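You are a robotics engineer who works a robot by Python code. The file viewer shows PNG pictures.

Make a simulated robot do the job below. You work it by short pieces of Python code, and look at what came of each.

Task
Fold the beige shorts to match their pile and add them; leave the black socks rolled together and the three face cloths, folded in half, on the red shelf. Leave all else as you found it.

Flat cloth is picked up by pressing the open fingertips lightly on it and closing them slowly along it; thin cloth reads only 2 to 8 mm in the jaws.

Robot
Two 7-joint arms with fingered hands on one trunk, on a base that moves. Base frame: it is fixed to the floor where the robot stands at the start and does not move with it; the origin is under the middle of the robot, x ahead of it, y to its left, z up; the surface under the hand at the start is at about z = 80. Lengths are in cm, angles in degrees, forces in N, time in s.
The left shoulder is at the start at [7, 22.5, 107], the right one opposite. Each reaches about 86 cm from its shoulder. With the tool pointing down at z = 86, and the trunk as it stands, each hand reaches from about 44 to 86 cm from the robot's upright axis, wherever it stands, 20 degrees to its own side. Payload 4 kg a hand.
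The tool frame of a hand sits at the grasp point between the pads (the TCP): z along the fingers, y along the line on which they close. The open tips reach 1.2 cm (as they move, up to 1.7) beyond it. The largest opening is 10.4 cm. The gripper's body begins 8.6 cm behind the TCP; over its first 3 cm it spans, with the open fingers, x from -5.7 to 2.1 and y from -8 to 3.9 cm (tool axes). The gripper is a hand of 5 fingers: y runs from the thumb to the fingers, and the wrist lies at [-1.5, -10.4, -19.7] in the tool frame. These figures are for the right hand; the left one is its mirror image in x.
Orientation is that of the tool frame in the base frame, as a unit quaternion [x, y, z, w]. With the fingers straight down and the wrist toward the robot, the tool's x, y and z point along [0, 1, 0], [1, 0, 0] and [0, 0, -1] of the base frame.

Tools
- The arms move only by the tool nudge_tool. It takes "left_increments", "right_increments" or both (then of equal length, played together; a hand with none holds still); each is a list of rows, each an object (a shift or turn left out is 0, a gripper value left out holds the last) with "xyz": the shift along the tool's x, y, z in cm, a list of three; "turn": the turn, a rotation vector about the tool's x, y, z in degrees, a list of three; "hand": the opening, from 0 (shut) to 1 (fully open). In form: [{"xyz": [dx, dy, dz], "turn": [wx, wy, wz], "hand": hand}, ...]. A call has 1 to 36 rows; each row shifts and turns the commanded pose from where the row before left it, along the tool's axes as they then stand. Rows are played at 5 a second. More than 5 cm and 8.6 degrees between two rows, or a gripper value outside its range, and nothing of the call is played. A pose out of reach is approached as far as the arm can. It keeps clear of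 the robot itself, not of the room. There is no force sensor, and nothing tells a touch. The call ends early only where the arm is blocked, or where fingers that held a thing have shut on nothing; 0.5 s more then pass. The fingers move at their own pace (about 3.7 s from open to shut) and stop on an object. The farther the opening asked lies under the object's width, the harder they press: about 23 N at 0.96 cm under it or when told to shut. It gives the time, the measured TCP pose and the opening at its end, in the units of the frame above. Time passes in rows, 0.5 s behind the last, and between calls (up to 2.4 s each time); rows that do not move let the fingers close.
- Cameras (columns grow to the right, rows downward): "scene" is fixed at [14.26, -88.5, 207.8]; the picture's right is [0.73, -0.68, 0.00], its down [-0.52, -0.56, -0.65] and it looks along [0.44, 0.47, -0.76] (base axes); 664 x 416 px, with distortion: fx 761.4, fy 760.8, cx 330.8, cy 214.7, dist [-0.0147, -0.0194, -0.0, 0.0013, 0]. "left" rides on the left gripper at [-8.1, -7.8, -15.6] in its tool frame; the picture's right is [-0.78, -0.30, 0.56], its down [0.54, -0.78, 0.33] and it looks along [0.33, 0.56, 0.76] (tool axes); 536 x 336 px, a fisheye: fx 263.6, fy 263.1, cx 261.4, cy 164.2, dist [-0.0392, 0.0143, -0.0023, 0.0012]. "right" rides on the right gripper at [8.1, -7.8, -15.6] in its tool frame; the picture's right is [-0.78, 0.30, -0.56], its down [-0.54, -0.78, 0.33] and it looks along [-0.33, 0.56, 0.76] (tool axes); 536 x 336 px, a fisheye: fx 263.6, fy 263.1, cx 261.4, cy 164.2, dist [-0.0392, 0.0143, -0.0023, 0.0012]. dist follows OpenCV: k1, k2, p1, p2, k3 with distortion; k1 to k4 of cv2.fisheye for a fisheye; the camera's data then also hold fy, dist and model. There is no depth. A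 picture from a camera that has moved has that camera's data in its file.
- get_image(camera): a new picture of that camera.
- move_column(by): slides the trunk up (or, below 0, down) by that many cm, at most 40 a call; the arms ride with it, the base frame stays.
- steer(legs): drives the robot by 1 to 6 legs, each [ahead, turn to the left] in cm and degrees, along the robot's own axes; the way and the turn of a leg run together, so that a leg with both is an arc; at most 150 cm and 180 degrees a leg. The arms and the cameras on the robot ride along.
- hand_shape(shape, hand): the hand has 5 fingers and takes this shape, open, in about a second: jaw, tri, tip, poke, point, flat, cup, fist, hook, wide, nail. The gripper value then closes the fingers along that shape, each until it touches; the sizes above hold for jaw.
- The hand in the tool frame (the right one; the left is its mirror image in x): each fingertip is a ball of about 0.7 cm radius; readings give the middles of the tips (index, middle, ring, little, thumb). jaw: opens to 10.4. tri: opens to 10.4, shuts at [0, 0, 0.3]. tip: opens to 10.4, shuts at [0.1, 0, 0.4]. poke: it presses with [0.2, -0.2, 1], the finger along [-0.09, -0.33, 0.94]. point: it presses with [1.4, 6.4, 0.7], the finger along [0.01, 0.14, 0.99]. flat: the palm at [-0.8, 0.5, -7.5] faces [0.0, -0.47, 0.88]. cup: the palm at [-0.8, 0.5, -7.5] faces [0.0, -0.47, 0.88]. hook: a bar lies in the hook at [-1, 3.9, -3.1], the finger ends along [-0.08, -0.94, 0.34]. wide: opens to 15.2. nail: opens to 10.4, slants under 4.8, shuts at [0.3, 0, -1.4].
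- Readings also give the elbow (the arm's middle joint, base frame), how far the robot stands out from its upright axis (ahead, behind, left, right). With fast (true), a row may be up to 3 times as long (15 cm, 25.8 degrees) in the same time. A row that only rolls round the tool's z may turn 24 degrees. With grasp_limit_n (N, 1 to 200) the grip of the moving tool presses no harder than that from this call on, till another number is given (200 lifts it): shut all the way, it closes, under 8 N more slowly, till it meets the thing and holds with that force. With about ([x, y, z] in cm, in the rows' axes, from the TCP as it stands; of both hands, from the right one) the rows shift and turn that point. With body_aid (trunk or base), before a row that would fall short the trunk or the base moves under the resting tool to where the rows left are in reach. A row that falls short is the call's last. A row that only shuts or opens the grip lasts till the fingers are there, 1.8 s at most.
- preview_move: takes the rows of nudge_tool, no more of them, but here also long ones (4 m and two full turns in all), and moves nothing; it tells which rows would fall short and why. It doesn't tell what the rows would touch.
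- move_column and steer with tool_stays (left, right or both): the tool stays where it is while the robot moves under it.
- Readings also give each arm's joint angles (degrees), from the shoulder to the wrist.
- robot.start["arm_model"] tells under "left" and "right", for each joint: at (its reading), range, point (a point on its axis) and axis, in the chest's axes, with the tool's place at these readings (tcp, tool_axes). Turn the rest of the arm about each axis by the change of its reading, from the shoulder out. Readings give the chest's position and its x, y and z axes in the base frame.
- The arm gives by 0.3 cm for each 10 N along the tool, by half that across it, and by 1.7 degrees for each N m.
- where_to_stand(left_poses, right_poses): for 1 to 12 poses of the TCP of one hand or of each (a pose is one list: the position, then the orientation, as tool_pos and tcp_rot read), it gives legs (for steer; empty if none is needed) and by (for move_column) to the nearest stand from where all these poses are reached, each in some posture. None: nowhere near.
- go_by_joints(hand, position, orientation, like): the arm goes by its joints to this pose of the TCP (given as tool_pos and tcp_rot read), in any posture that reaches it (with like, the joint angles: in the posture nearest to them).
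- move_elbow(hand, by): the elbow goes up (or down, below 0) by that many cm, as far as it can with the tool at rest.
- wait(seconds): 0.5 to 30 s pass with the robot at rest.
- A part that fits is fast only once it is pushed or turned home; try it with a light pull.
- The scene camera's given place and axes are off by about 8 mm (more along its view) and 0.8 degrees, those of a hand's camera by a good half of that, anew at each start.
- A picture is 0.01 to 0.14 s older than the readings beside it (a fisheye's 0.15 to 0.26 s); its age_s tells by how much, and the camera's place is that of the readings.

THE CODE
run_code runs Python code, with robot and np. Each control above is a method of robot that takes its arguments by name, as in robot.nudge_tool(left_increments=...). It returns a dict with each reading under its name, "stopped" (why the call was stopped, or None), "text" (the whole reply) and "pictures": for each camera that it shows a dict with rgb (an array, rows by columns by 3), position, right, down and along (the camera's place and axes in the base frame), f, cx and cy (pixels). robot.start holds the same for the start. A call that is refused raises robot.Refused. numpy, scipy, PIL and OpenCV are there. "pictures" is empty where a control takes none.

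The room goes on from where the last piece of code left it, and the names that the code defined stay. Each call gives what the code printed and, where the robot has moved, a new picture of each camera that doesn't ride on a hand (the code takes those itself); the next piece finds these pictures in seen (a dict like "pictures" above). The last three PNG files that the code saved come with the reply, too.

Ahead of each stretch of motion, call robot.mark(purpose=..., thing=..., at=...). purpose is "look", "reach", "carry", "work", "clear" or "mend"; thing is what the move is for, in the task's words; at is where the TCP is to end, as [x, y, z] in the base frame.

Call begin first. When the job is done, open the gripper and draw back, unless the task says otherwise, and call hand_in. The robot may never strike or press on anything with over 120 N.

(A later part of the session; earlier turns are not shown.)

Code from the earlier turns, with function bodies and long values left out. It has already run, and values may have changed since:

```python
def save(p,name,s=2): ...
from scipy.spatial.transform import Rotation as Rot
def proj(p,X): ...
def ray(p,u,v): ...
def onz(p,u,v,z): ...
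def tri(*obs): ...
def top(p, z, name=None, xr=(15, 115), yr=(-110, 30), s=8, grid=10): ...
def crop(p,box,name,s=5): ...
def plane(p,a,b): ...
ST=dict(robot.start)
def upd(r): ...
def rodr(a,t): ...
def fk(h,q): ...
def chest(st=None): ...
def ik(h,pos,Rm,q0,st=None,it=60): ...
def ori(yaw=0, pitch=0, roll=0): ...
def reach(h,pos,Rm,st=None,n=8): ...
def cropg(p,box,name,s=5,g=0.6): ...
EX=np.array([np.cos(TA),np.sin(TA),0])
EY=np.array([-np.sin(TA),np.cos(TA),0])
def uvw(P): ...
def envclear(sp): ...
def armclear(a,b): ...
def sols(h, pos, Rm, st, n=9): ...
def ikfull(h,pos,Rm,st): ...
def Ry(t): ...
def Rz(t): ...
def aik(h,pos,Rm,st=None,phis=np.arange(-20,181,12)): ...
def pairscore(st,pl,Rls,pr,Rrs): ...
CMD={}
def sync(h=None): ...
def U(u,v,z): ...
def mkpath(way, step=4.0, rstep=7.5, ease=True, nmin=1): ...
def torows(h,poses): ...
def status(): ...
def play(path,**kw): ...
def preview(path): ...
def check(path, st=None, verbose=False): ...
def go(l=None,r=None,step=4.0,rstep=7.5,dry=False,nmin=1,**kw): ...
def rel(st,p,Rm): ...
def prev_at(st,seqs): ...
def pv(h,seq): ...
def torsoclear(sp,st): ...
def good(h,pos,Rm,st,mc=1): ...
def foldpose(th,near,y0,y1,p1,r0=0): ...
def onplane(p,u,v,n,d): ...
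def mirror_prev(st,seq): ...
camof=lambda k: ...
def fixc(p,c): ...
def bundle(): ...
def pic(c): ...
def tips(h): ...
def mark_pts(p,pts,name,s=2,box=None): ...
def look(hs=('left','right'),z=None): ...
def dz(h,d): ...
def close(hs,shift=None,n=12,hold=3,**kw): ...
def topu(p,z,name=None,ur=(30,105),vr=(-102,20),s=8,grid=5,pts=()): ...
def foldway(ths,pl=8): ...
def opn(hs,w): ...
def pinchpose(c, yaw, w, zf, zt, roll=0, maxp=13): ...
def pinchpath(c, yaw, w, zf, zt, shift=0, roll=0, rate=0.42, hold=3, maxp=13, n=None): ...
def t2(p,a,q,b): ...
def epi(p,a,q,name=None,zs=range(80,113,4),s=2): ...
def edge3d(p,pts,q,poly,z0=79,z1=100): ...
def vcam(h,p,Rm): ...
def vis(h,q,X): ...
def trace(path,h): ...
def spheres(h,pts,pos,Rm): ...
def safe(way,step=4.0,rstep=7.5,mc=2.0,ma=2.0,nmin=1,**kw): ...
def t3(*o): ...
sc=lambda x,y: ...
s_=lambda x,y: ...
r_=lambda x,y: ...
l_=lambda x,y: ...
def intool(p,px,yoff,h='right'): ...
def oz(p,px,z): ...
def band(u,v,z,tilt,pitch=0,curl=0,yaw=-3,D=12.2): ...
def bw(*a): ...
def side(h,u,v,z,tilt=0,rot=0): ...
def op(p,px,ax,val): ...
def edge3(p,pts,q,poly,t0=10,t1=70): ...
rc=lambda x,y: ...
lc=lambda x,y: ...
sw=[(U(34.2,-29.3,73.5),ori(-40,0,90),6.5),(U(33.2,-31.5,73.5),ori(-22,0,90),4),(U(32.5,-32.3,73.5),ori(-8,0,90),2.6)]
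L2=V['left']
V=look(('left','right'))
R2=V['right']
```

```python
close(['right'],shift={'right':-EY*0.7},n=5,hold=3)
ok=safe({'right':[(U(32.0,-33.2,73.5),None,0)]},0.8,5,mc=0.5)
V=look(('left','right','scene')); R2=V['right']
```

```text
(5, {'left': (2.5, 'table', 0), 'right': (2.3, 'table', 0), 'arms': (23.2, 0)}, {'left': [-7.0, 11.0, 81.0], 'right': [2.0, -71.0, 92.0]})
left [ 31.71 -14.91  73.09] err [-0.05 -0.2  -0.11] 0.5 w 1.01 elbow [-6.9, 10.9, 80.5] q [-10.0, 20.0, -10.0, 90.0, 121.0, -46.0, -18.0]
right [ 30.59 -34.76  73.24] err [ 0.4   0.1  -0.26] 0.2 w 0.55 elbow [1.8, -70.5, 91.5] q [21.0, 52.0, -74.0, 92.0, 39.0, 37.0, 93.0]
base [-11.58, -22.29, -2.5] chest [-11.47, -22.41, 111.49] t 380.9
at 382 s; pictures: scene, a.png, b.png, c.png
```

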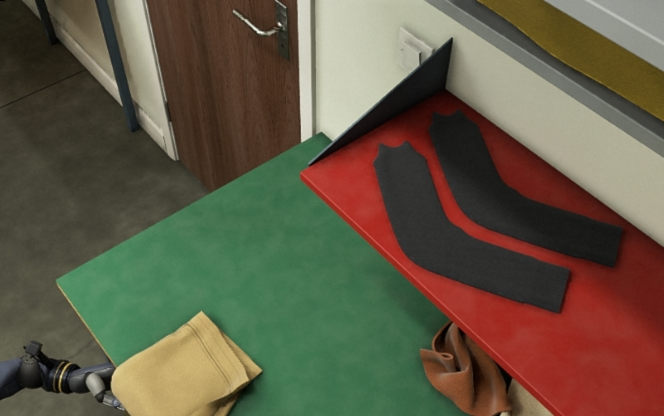

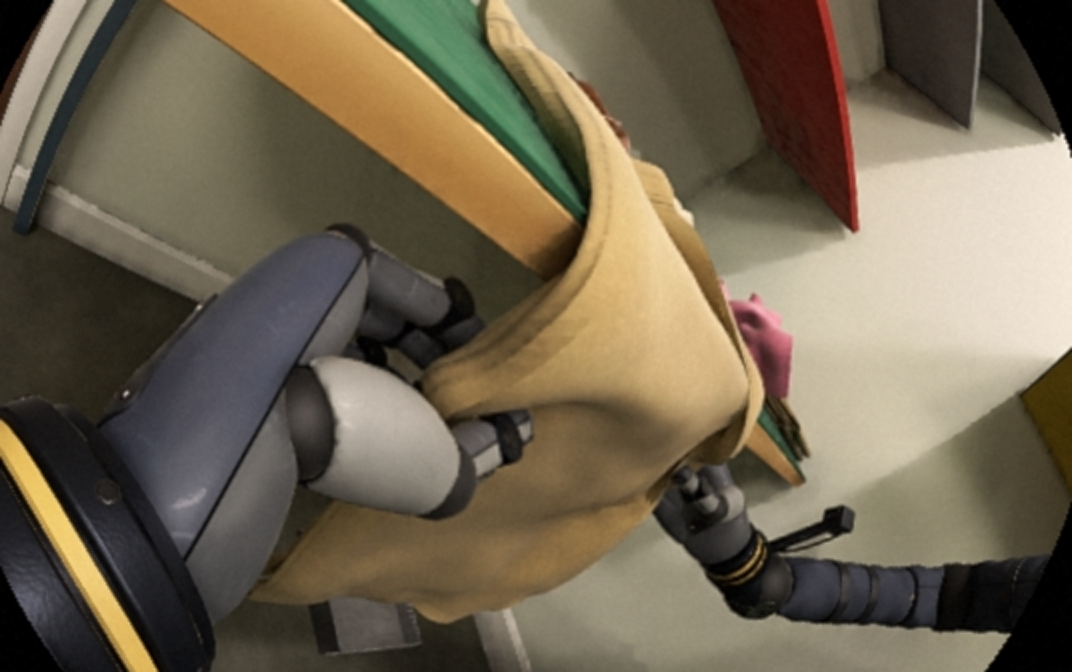

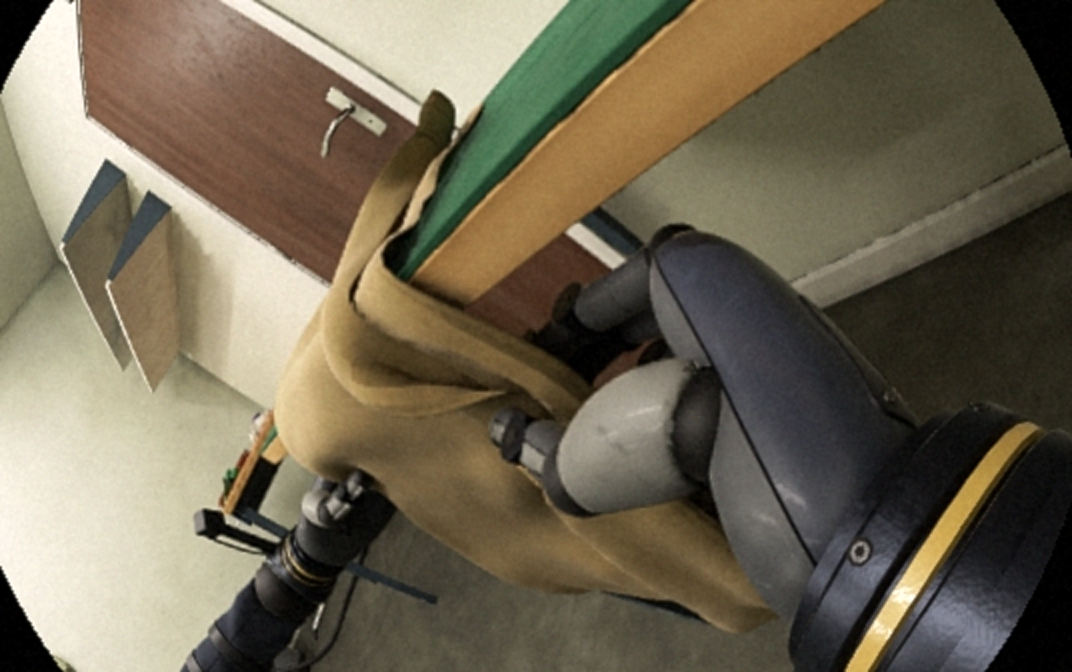

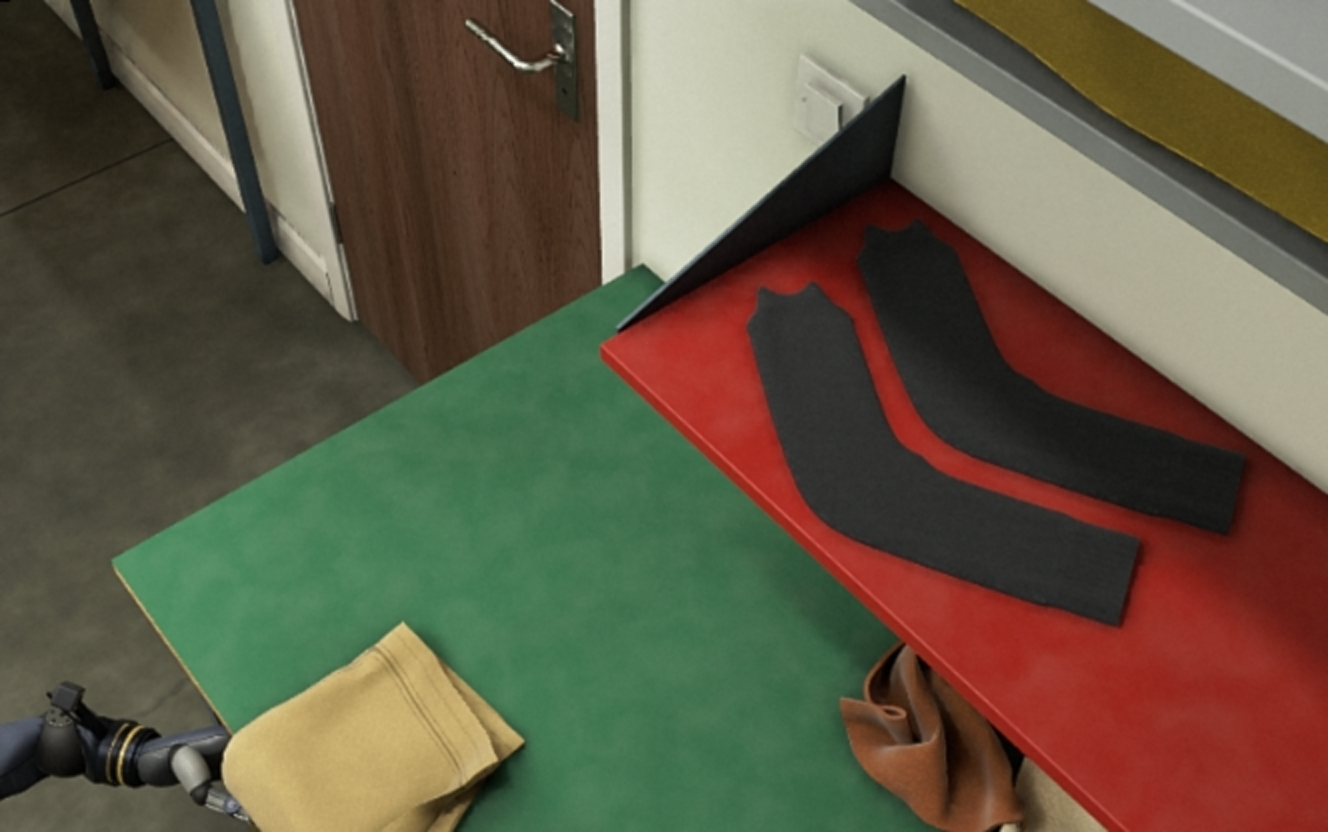

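```python
vl,vr=uvw(CMD['left'][0])[1],uvw(CMD['right'][0])[1]; print(vl,vr)
def sw_(*pts,dv=0.0): return {'left':[(U(u,vl,z),None,None) for u,z in pts],'right':[(U(u-0.4,vr+dv,z+0.3),None,None) for u,z in pts]}
robot.mark(purpose='work',thing='beige shorts',at=U(45,-13,110).tolist())
way=sw_((27.5,74.5),(27,84),(31,98),(40,108),(50,110),dv=0.2)
ok=safe(way,2.5,6,mc=0.8)
V=look(('left','right','scene'))
```

```text
-13.0 -33.2
(23, {'left': (1.6, 'table', 4), 'right': (2.0, 'table', 4), 'arms': (25.6, 2)}, {'left': [17.0, 20.0, 95.0], 'right': [12.0, -69.0, 97.0]})
left [ 49.27 -15.75 109.85] err [ 0.03 -0.11 -0.15] 0.6 w 0.97 elbow [16.6, 19.6, 94.4] q [45.0, 40.0, -30.0, 101.0, 96.0, -34.0, 58.0]
right [ 48.2  -35.61 109.98] err [ 0.43 -0.02 -0.32] 0.2 w 0.51 elbow [11.9, -68.71, 96.0] q [46.0, 46.0, -33.0, 102.0, 98.0, -30.0, 59.0]
base [-11.58, -22.29, -2.5] chest [-11.44, -22.43, 111.49] t 387.5
at 389 s; pictures: scene, a.png, b.png, c.png
```

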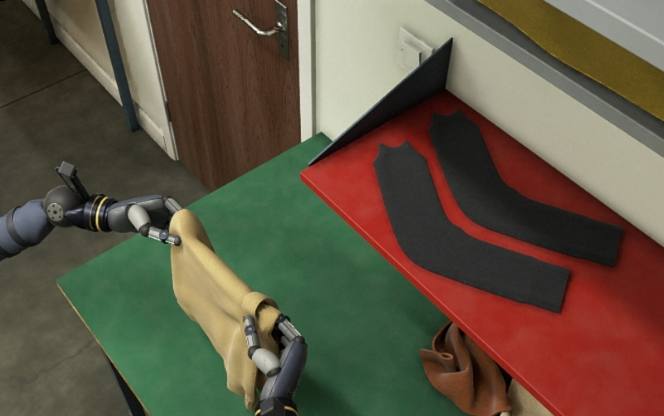

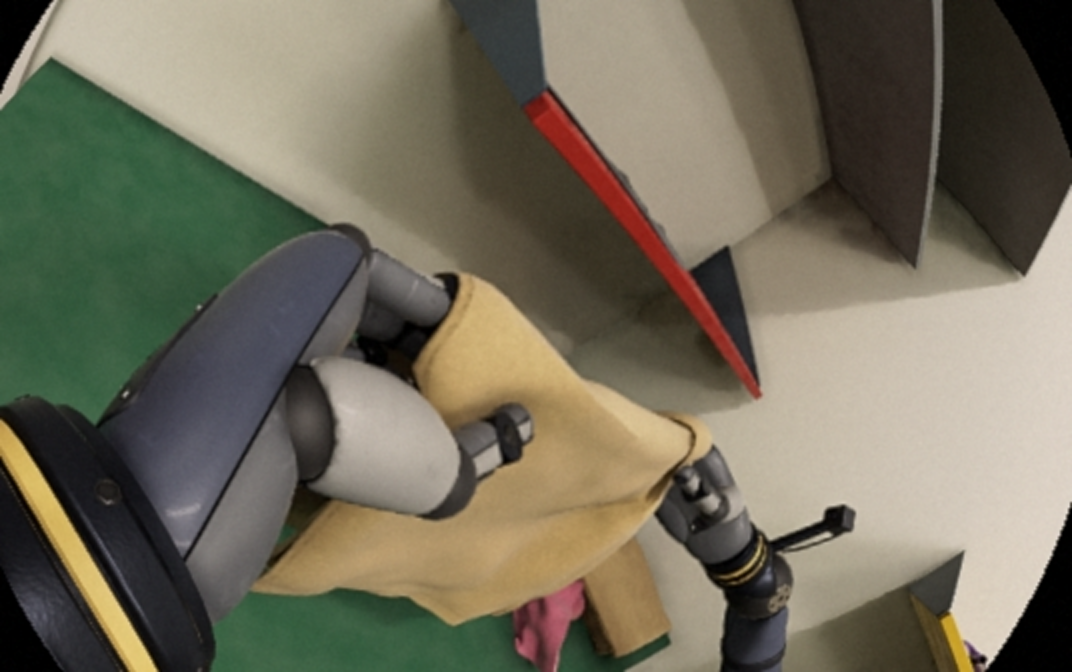

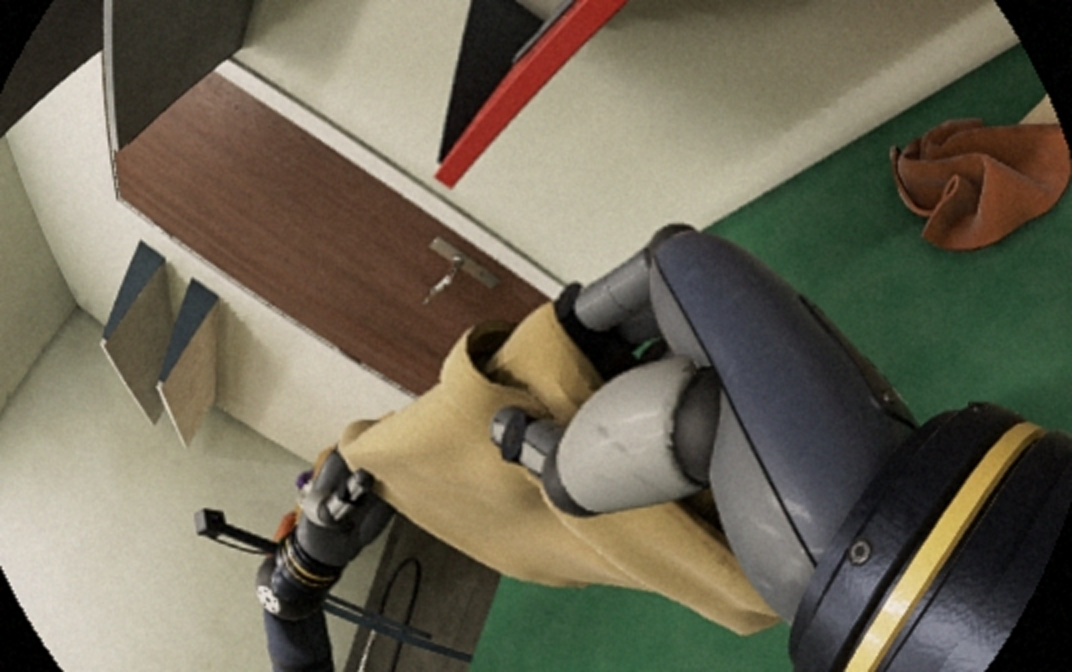

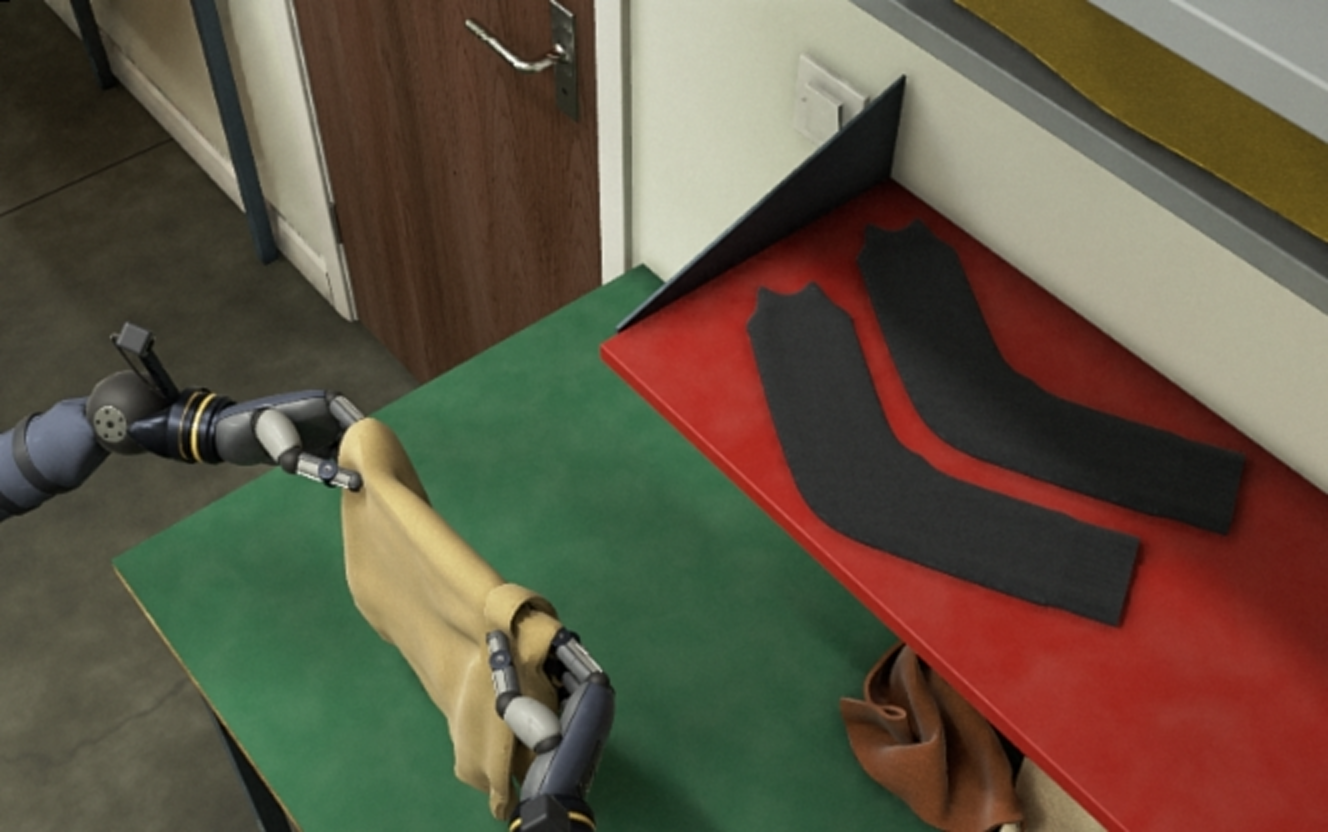

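```python
L_,R_,Sn=V['left'],V['right'],V['scene']
print(t2(Sn,(350,590),L_,(256,590)),t2(Sn,(500,817),R_,(745,633)),t2(Sn,(500,817),L_,(455,624)),t2(Sn,(456,775),L_,(455,624)),t2(R_,(745,633),L_,(455,624)))
cropg(Sn,(150,190,330,416),'a.png',4,0.8)
```

```text
(array([ 47.8, -11.1,  94.2]), 0.11) (array([ 42.9, -43.2, 108.2]), 0.87) (array([ 46.6, -34.1,  86.6]), 0.37) (array([ 45.7, -30.1,  90. ]), 0.09) (array([ 45.9, -30.6,  89.6]), 0.1)
at 389 s; pictures: a.png
```

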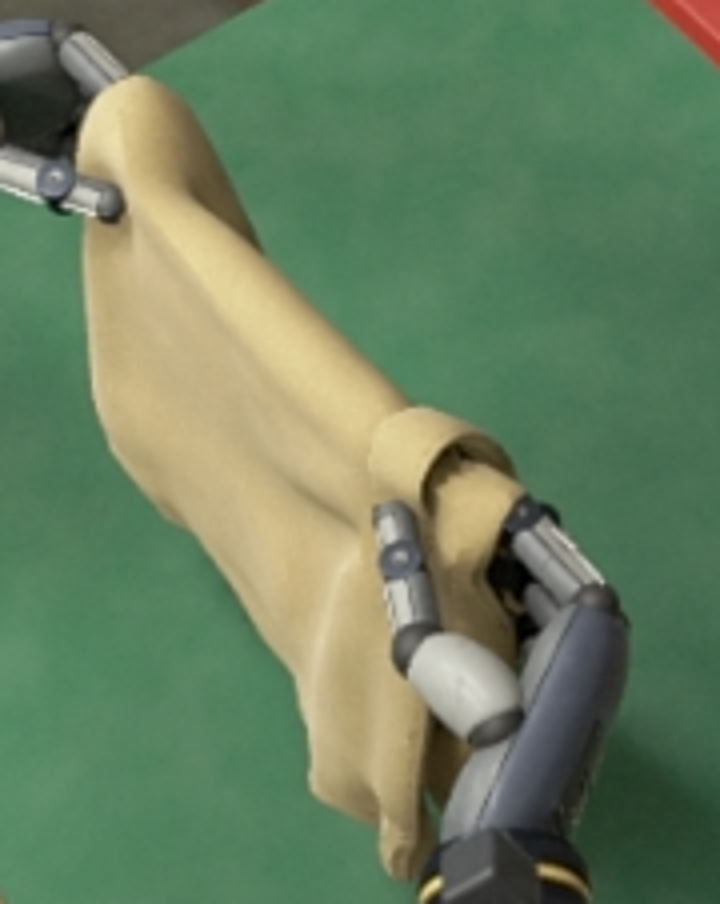

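```python
def sw_(*pts): return {'left':[(U(u,vl+dv,z),None,None) for u,z,dv in pts],'right':[(U(u-0.4,vr+0.2+dv,z+0.3),None,None) for u,z,dv in pts]}
robot.mark(purpose='work',thing='beige shorts',at=U(30.5,-11,87.5).tolist())
way=sw_((59,108.5,-1),(57.5,104.3,-1),(52,100,0),(45,96,1.5),(37,91.5,2),(30.5,87.5,2))
ok=safe(way,2.0,6,mc=0.8)
V=look(('left','right','scene')); topu(V['scene'],81.5,'c.png',(22,66),(-42,2),20)
```

```text
(25, {'left': (3.0, 'table', 24), 'right': (3.4, 'table', 24), 'arms': (25.6, 0)}, {'left': [-8.0, 19.0, 85.0], 'right': [-11.0, -65.0, 86.0]})
left [ 29.82 -12.64  87.41] err [-0.05 -0.03 -0.09] 0.4 w 0.97 elbow [-8.4, 19.2, 85.2] q [-16.0, 36.0, -6.0, 119.0, 115.0, -33.0, 8.0]
right [ 28.87 -32.54  87.53] err [ 0.46  0.02 -0.27] 0.2 w 0.51 elbow [-10.8, -64.8, 85.4] q [-14.0, 38.0, -14.0, 122.0, 112.0, -24.0, 10.0]
base [-11.58, -22.29, -2.5] chest [-11.44, -22.43, 111.48] t 395.0
at 395 s; pictures: scene, a.png, b.png, c.png
```

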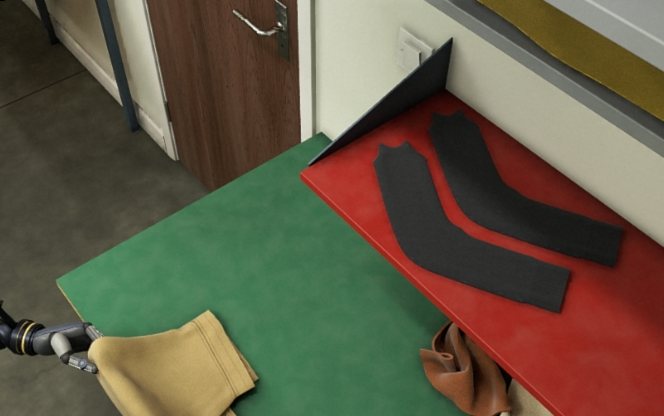

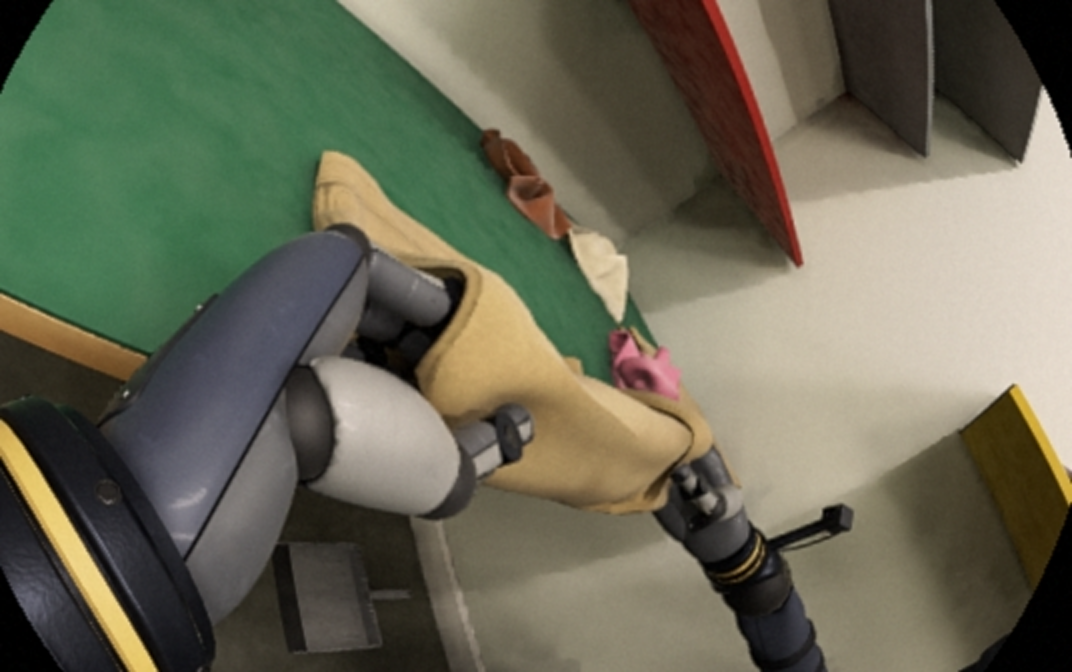

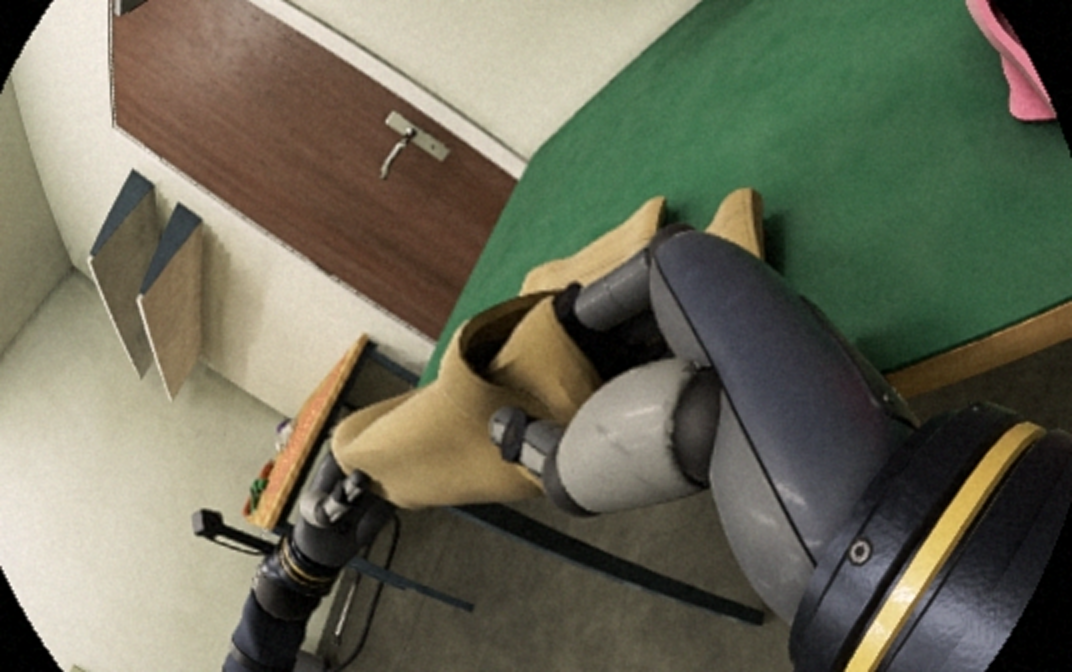

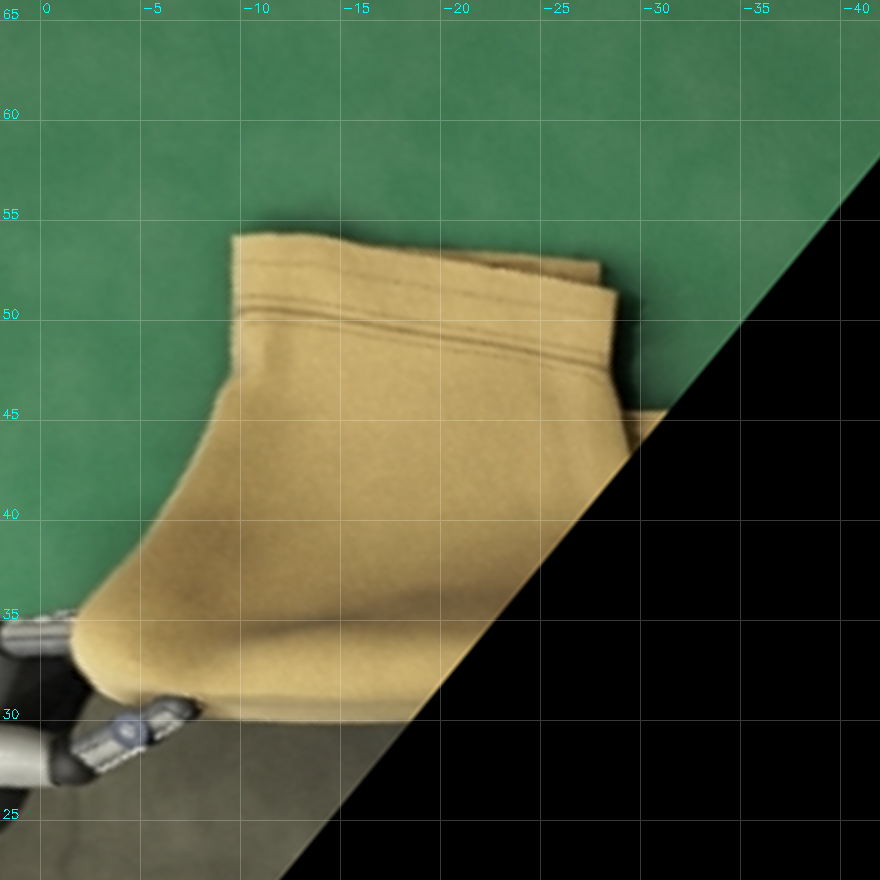

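```python
way=sw_((28.2,84.5,2),(27.8,82.5,2))
ok=safe(way,1.5,6,mc=0.8)
robot.mark(purpose='clear',thing='beige shorts',at=U(24,-2,84).tolist())
opn(['left','right'],2.4)
PL,RL,_=CMD['left']; PR,RR,_=CMD['right']
ok=safe({'left':[(PL+EY*6-EX*0.3,RL,2.6),(PL+EY*9-EX*4+[0,0,3],RL,5)],'right':[(PR-EY*6-EX*0.3,RR,2.6),(PR-EY*9-EX*4+[0,0,3],RR,5)]},2.0,6,mc=0.8)
V=look(('left','right','scene')); topu(V['scene'],81.5,'c.png',(22,66),(-42,2),20)
```

```text
(6, {'left': (1.0, 'table', 5), 'right': (1.5, 'table', 5), 'arms': (25.6, 0)}, {'left': [-12.0, 16.0, 84.0], 'right': [-15.0, -61.0, 84.0]})
left [ 27.12 -12.53  82.44] err [-0.06 -0.07 -0.06] 0.3 w 0.97 elbow [-12.0, 16.2, 84.0] q [-22.0, 29.0, -4.0, 114.0, 118.0, -39.0, -4.0]
right [ 26.14 -32.39  82.52] err [ 0.43  0.02 -0.28] 0.4 w 0.51 elbow [-14.8, -60.9, 83.9] q [-22.0, 30.0, -11.0, 116.0, 117.0, -31.0, -5.0]
base [-11.58, -22.29, -2.5] chest [-11.45, -22.43, 111.44] t 396.9
(8, {'left': (1.1, 'table', 0), 'right': (1.4, 'table', 0), 'arms': (27.1, 0)}, {'left': [-16.0, 19.0, 88.0], 'right': [-21.0, -64.0, 89.0]})
left [23.65 -3.38 85.44] err [-0.01 -0.12 -0.06] 0.4 w 4.84 elbow [-16.4, 19.2, 88.0] q [-34.0, 34.0, 14.0, 117.0, 130.0, -50.0, -6.0]
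right [ 21.62 -41.22  85.47] err [ 0.38 -0.03 -0.33] 0.1 w 4.91 elbow [-20.4, -63.5, 88.4] q [-36.0, 34.0, 9.0, 121.0, 129.0, -42.0, -8.0]
base [-11.58, -22.29, -2.5] chest [-11.48, -22.43, 111.45] t 400.8
at 402 s; pictures: scene, a.png, b.png, c.png
```

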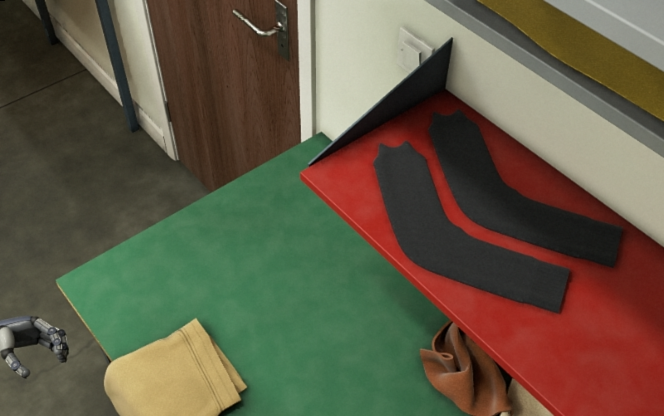

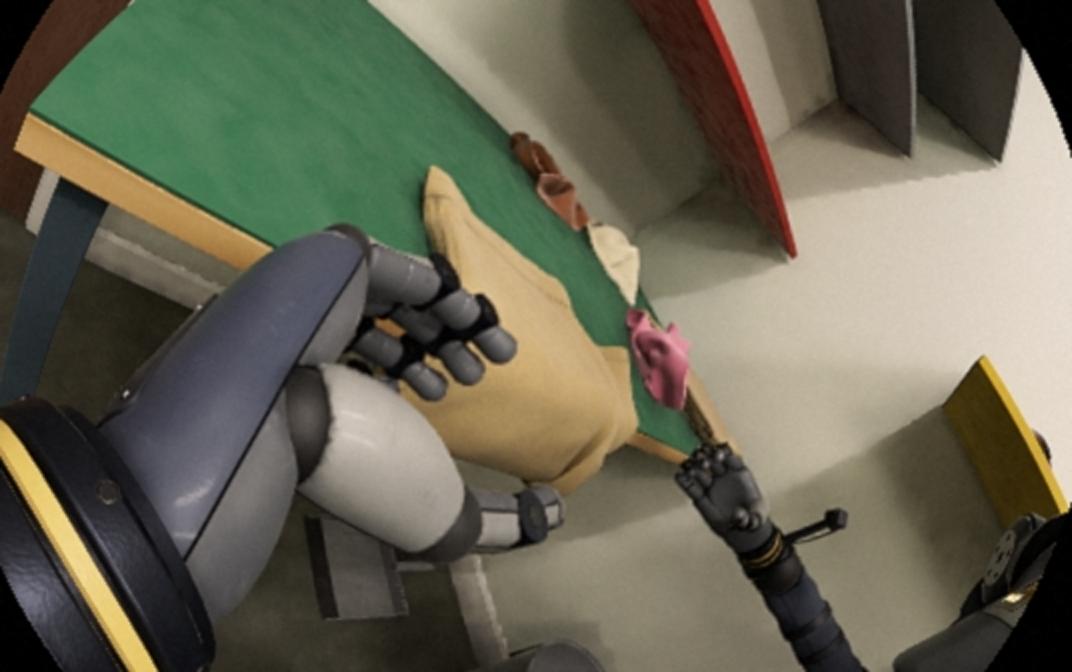

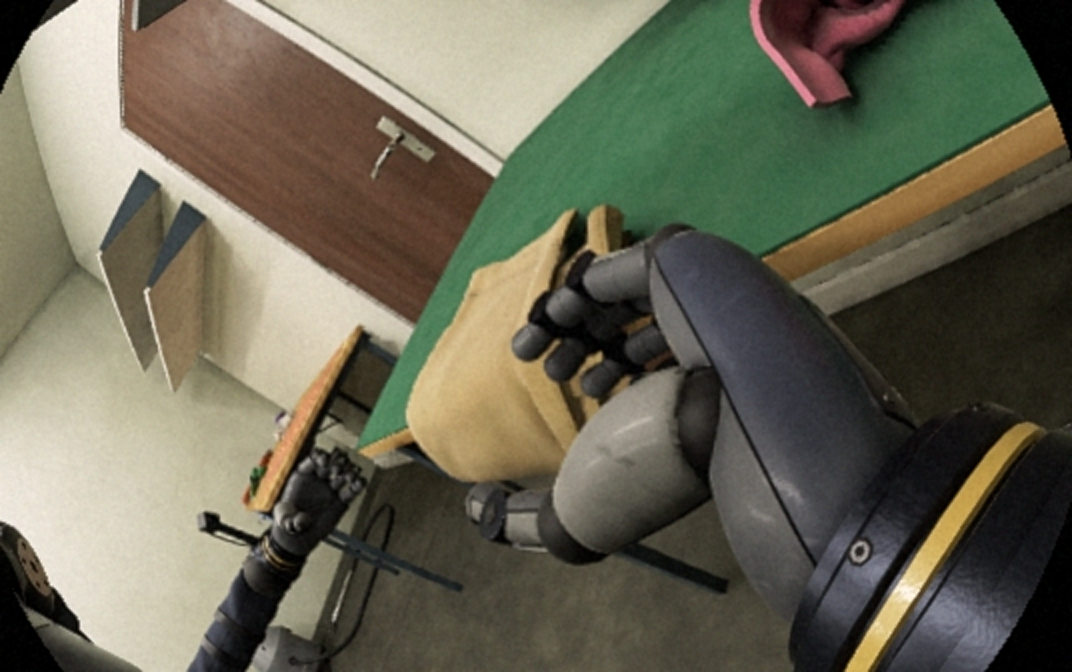

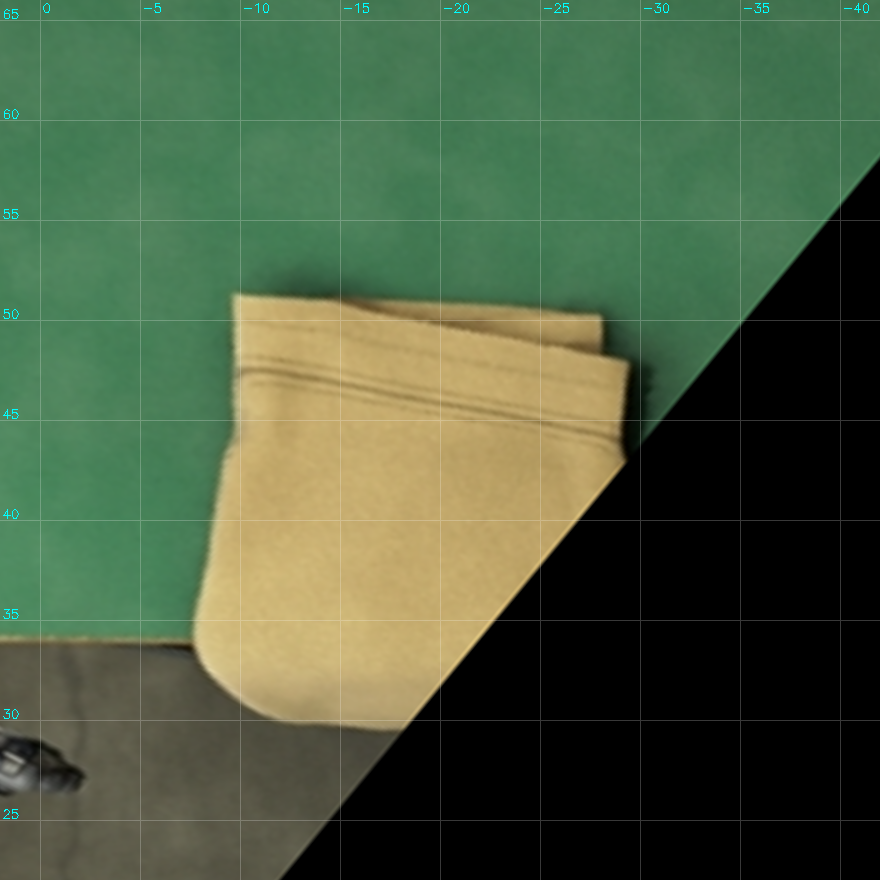

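```python
L_,R_,Sn=V['left'],V['right'],V['scene']
cropg(L_,(180,70,350,270),'a.png',5,0.8); cropg(R_,(190,90,350,260),'b.png',6,0.8)
for px in [(460,460),(500,471),(540,484),(565,494)]: print('L',px,[op(L_,px,0,u) for u in (29.5,31.5)])
for px in [(420,448),(470,481),(520,480),(556,474)]: print('R',px,[op(R_,px,0,u) for u in (29.5,31.5)])
print('hem corner',op(L_,(628,348),2,80.5),op(R_,(610,207),2,80.8),op(L_,(636,430),0,34))
```

```text
L (460, 460) [array([ 29.5, -14.1,  74.3]), array([ 31.5, -18. ,  71.4])]
L (500, 471) [array([ 29.5, -19. ,  74. ]), array([ 31.5, -23.7,  71.2])]
L (540, 484) [array([ 29.5, -25.8,  73.3]), array([ 31.5, -31.4,  70.3])]
L (565, 494) [array([ 29.5, -31.8,  72.3]), array([ 31.5, -38.4,  69.2])]
R (420, 448) [array([ 29.5, -14.5,  80.7]), array([31.5, -8.3, 78.8])]
R (470, 481) [array([ 29.5, -12.8,  74.6]), array([31.5, -6.4, 71.8])]
R (520, 480) [array([ 29.5, -19.4,  73.3]), array([ 31.5, -13.9,  70.3])]
R (556, 474) [array([ 29.5, -24.2,  73.1]), array([ 31.5, -19.4,  70.1])]
hem corner [ 48.3 -48.4  80.5] [ 45.6 -33.6  80.8] [ 34.  -38.1  79.6]
at 402 s; pictures: a.png, b.png
```

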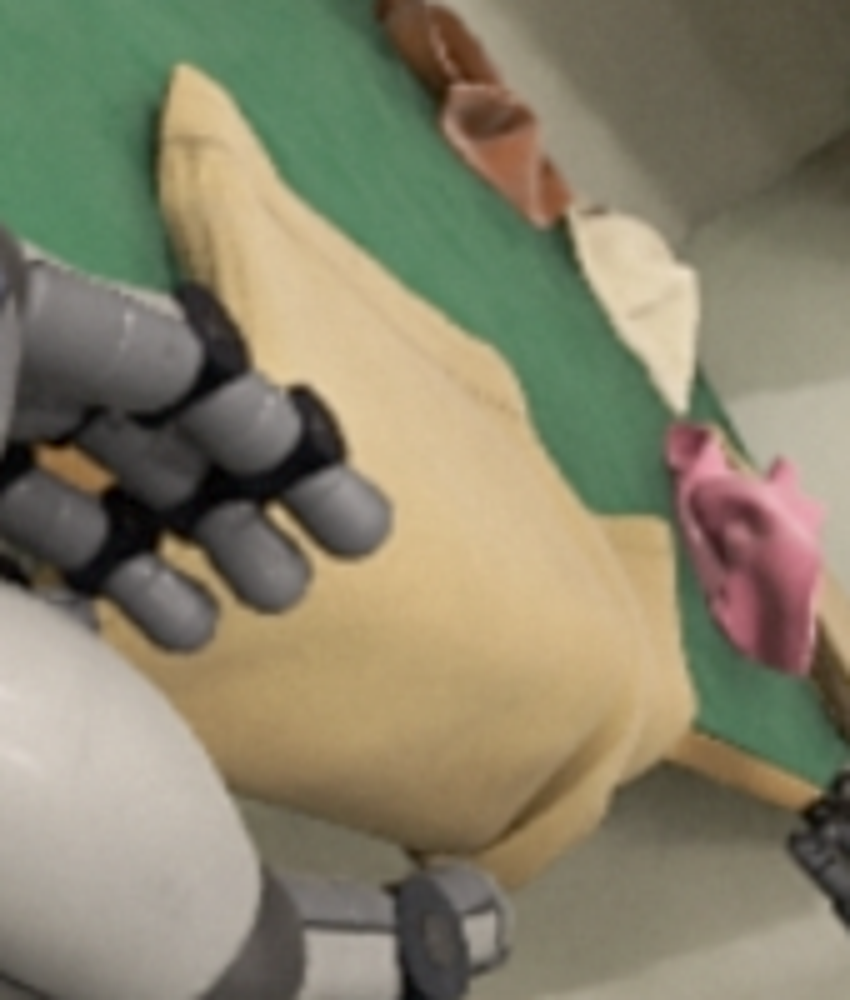

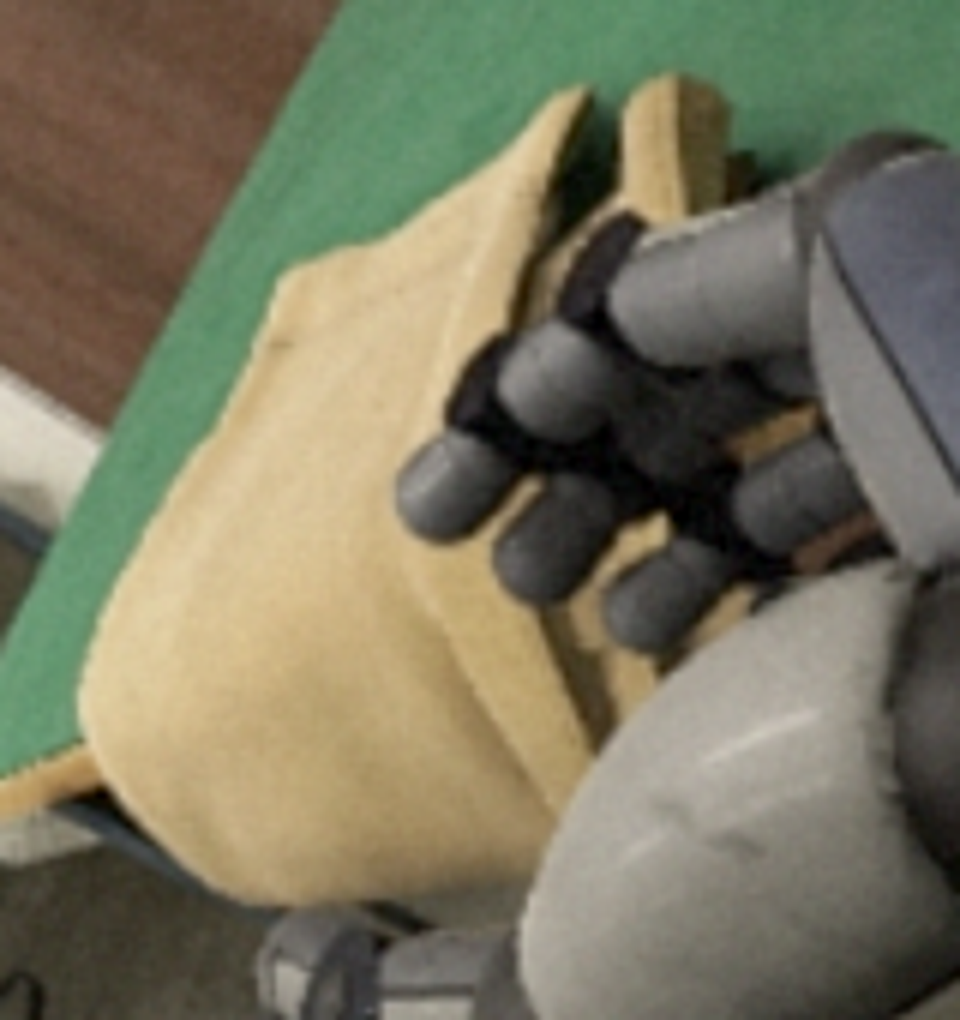

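```python
def flipz(Rm): return Rm@Rot.from_euler('z',180,degrees=True).as_matrix()
def evalst(st,seqs):
    out={}
    for h,seq in seqs.items():
        o=[]
        for P,Rm in seq:
            g=good(h,P,Rm,st,mc=0.5)
            o.append((len(g),round(max([x[2] for x in g]+[0]))))
        out[h]=o
    return out
for st in [(13.6,-28,-45,110),(13.6,-28,-60,110),(10,-30,-45,110),(5,-32,-45,110),(5,-32,-60,110),(13.6,-28,-55,100)]:
    for yl,yr in ((-30,-30),(-50,-40)):
        seqs={'left':[(U(62,-72,110),ori(yl,50,0)),(U(52,-72,102),ori(yl,60,0)),(U(40,-72,86),ori(yl,65,0))],
              'right':[(U(62,-91,110),ori(yr,50,0)),(U(52,-91,102),ori(yr,60,0)),(U(40,-91,86),ori(yr,65,0))]}
        print(st,yl,yr,evalst(st,seqs))
```

```text
(13.6, -28, -45, 110) -30 -30 {'left': [(13, 22), (4, 13), (0, 0)], 'right': [(11, 59), (12, 41), (12, 44)]}
(13.6, -28, -45, 110) -50 -40 {'left': [(11, 38), (11, 28), (3, 18)], 'right': [(11, 57), (12, 38), (13, 40)]}
(13.6, -28, -60, 110) -30 -30 {'left': [(10, 20), (4, 12), (0, 0)], 'right': [(10, 39), (13, 56), (13, 55)]}
(13.6, -28, -60, 110) -50 -40 {'left': [(9, 25), (10, 22), (2, 8)], 'right': [(10, 37), (12, 53), (13, 50)]}
(10, -30, -45, 110) -30 -30 {'left': [(13, 25), (6, 19), (0, 0)], 'right': [(11, 58), (12, 43), (12, 41)]}
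(10, -30, -45, 110) -50 -40 {'left': [(14, 37), (11, 30), (4, 20)], 'right': [(10, 55), (12, 40), (13, 39)]}
(5, -32, -45, 110) -30 -30 {'left': [(13, 27), (10, 25), (3, 10)], 'right': [(11, 49), (13, 48), (13, 45)]}
(5, -32, -45, 110) -50 -40 {'left': [(13, 38), (10, 28), (6, 24)], 'right': [(11, 45), (13, 46), (13, 42)]}
(5, -32, -60, 110) -30 -30 {'left': [(13, 26), (2, 17), (2, 13)], 'right': [(10, 22), (12, 44), (14, 37)]}
(5, -32, -60, 110) -50 -40 {'left': [(11, 24), (9, 15), (4, 21)], 'right': [(9, 19), (12, 40), (14, 53)]}
(13.6, -28, -55, 100) -30 -30 {'left': [(13, 24), (3, 11), (0, 0)], 'right': [(13, 45), (14, 50), (12, 40)]}
(13.6, -28, -55, 100) -50 -40 {'left': [(10, 35), (9, 20), (0, 0)], 'right': [(12, 42), (13, 46), (13, 35)]}
at 402 s; pictures: none, as the robot has not moved
```

```python
def thumbat(u,v,z,Rm,gap): return (U(u,v,z)+Rm[:,1]*(gap/2+0.75)-Rm[:,2]*0.25,Rm,gap)
def scoop(v,yaw,dz0=0,p0=118):
    t=np.tan(np.radians(-yaw-3))
    f=lambda u,z,p,g,dv=0: thumbat(u,v+dv,z+dz0,ori(yaw,p,0),g)
    return [f(25.5,69.5,p0,8,min(7*t,7)),f(33,70.7,p0,8),f(34,75.3,p0,6),f(31,77.6,p0-6,3.5)]
SL=scoop(-12,-45); SR=scoop(-28.5,-25)
for cz in (111.5,104,96):
    st=(-11.58,-22.29,-2.5,cz)
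    print(cz,evalst(st,{'left':[x[:2] for x in SL],'right':[x[:2] for x in SR]}))
for a,b in zip(SL,SR):
    gl=good('left',a[0],a[1],(-11.58,-22.29,-2.5,104),-5); gr=good('right',b[0],b[1],(-11.58,-22.29,-2.5,104),-5)
    if gl and gr:
        gl=max(gl,key=lambda o:o[2]); gr=max(gr,key=lambda o:o[2])
        print(round(armclear(gl[1],gr[1]),1),envclear(gl[1])['table'],envclear(gr[1])['table'],gl[0].round(),gr[0].round(),gl[1][4,:3].round(),gr[1][4,:3].round())
```

```text
111.5 {'left': [(0, 0), (3, 4), (8, 13), (10, 25)], 'right': [(0, 0), (0, 0), (4, 7), (6, 13)]}
104 {'left': [(9, 15), (10, 22), (11, 29), (11, 39)], 'right': [(4, 9), (6, 14), (7, 18), (6, 21)]}
96 {'left': [(10, 29), (11, 37), (11, 43), (11, 36)], 'right': [(6, 23), (7, 20), (7, 24), (7, 26)]}
5.9 11.6 14.6 [-15.  17. -13.  77.   1. 100.  28.] [-12.  -9. -33.  65.   6. 106. -54.] [-9.  9. 73.] [-10. -38.  72.]
3.3 4.2 7.1 [ -4.   9. -15.  71.  -4.  93.  28.] [ -3.  -6. -33.  64.  15. 101. -52.] [-4.  4. 71.] [ -5. -41.  71.]
3.3 1.8 4.9 [ -4.   9. -14.  79.  -4.  86.  28.] [ -4.  -5. -33.  73.  14.  93. -53.] [-4.  5. 71.] [ -6. -41.  71.]
3.3 4.3 6.6 [-10.  19. -22.  91.   3.  76.  21.] [   2.    9.  -57.   84. -143.  -94.  107.] [-7. 10. 73.] [ -4. -49.  71.]
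at 402 s; pictures: none, as the robot has not moved
```

```python
def scoop(v,yaw,dz0=0,p0=113):
    t=np.tan(np.radians(-yaw-3))
    f=lambda u,z,p,g,dv=0: thumbat(u,v+dv,z+dz0,ori(yaw,p,0),g)
    return [f(25,69.5,p0,9,min(7*t,6)),f(33,70.7,p0,9),f(34,75.3,p0,6),f(31,77.6,p0-4,3.5)]
SL=scoop(-11.8,-45,0.3); SR=scoop(-29,-18,-0.3)
robot.mark(purpose='reach',thing='beige shorts',at=SL[3][0].tolist())
r=upd(robot.move_column(by=-12)); sync(); status()
way={'left':SL[:1],'right':SR[:1]}
p=mkpath(way,3.5,7.5); print(check(p)); print(preview(p)[:300])
p=mkpath({'left':SL,'right':SR},3.5,7.5); print(check(p)); print(preview(p)[:300])
```

```text
left [23.63 -3.39 73.43] err [0. 0. 0.] 0.0 w 4.84 elbow [-16.4, 19.3, 76.2] q [-34.0, 34.0, 14.0, 117.0, 130.0, -50.0, -6.0]
right [ 21.62 -41.23  73.57] err [0. 0. 0.] 0.0 w 4.91 elbow [-20.4, -63.6, 76.6] q [-36.0, 35.0, 9.0, 121.0, 129.0, -42.0, -8.0]
base [-11.58, -22.29, -2.5] chest [-11.49, -22.43, 99.53] t 403.6
(21, {'left': (6.7, 'table', 0), 'right': (6.7, 'table', 0), 'arms': (7.8, 20), 'right_unreach': (8.7, 20)}, {'left': [-11.0, -9.0, 68.0], 'right': [-20.0, -32.0, 73.0]})
right hand would fall short: row 13, 14, 15, 16, 17, 18, 19, 20, 21 (row 13: the arm would meet the robot's body; short by 0.7 cm and 7.0 degrees; another posture of the arm reaches the last pose; with body_aid the robot looks for a place from which the rows are in reach)
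left fingertips at the last
(26, {'left': (2.2, 'table', 23), 'right': (5.5, 'table', 23), 'arms': (4.0, 23), 'right_unreach': (8.6, 20)}, {'left': [-9.0, -12.0, 69.0], 'right': [-17.0, -32.0, 72.0]})
right hand would fall short: row 12, 13, 14, 15, 16, 17, 18, 19, 20, 21, 22, 23, 24 (row 12: the arm would meet the robot's body; short by 0.4 cm and 7.0 degrees; another posture of the arm reaches the last pose; with body_aid the robot looks for a place from which the rows are in reach)
left finger
at 404 s; pictures: scene
```

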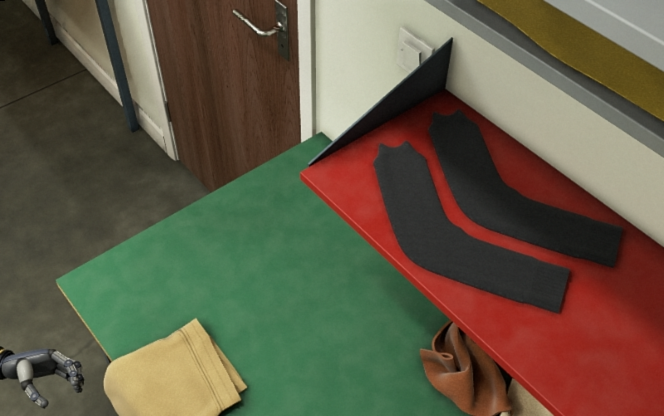

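```python
def fk_pose(h,q,st=None):
    return None
cands=[]
for yaw in (-35,-50,-65):
  for pit in (0,20,40):
    for h,s,P in (('right',1,U(22,-35,72)),):
        way={h:[(P,ori(yaw,pit,90*s if pit==0 else 75),7),SR[0]]}
        p=mkpath(way,3.5,7.5); c=check(p); print(yaw,pit,c[0],c[1].get('right_unreach'),c[1]['right'],c[2]['right'])
```

```text
-35 0 22 (8.7, 21) (7.2, 'table', 0) [-20.0, -32.0, 73.0]
-35 20 21 (8.7, 20) (7.0, 'table', 0) [-20.0, -32.0, 73.0]
-35 40 21 (8.7, 20) (6.8, 'table', 0) [-20.0, -32.0, 73.0]
-50 0 23 (8.7, 22) (7.1, 'table', 0) [-20.0, -32.0, 73.0]
-50 20 22 (8.7, 21) (7.0, 'table', 0) [-20.0, -32.0, 73.0]
-50 40 21 (8.7, 20) (6.9, 'table', 0) [-20.0, -32.0, 73.0]
-65 0 24 (8.7, 23) (7.1, 'table', 0) [-20.0, -32.0, 73.0]
-65 20 22 (8.7, 21) (7.0, 'table', 0) [-20.0, -32.0, 73.0]
-65 40 21 (8.7, 20) (6.9, 'table', 0) [-20.0, -32.0, 73.0]
at 404 s; pictures: none, as the robot has not moved
```

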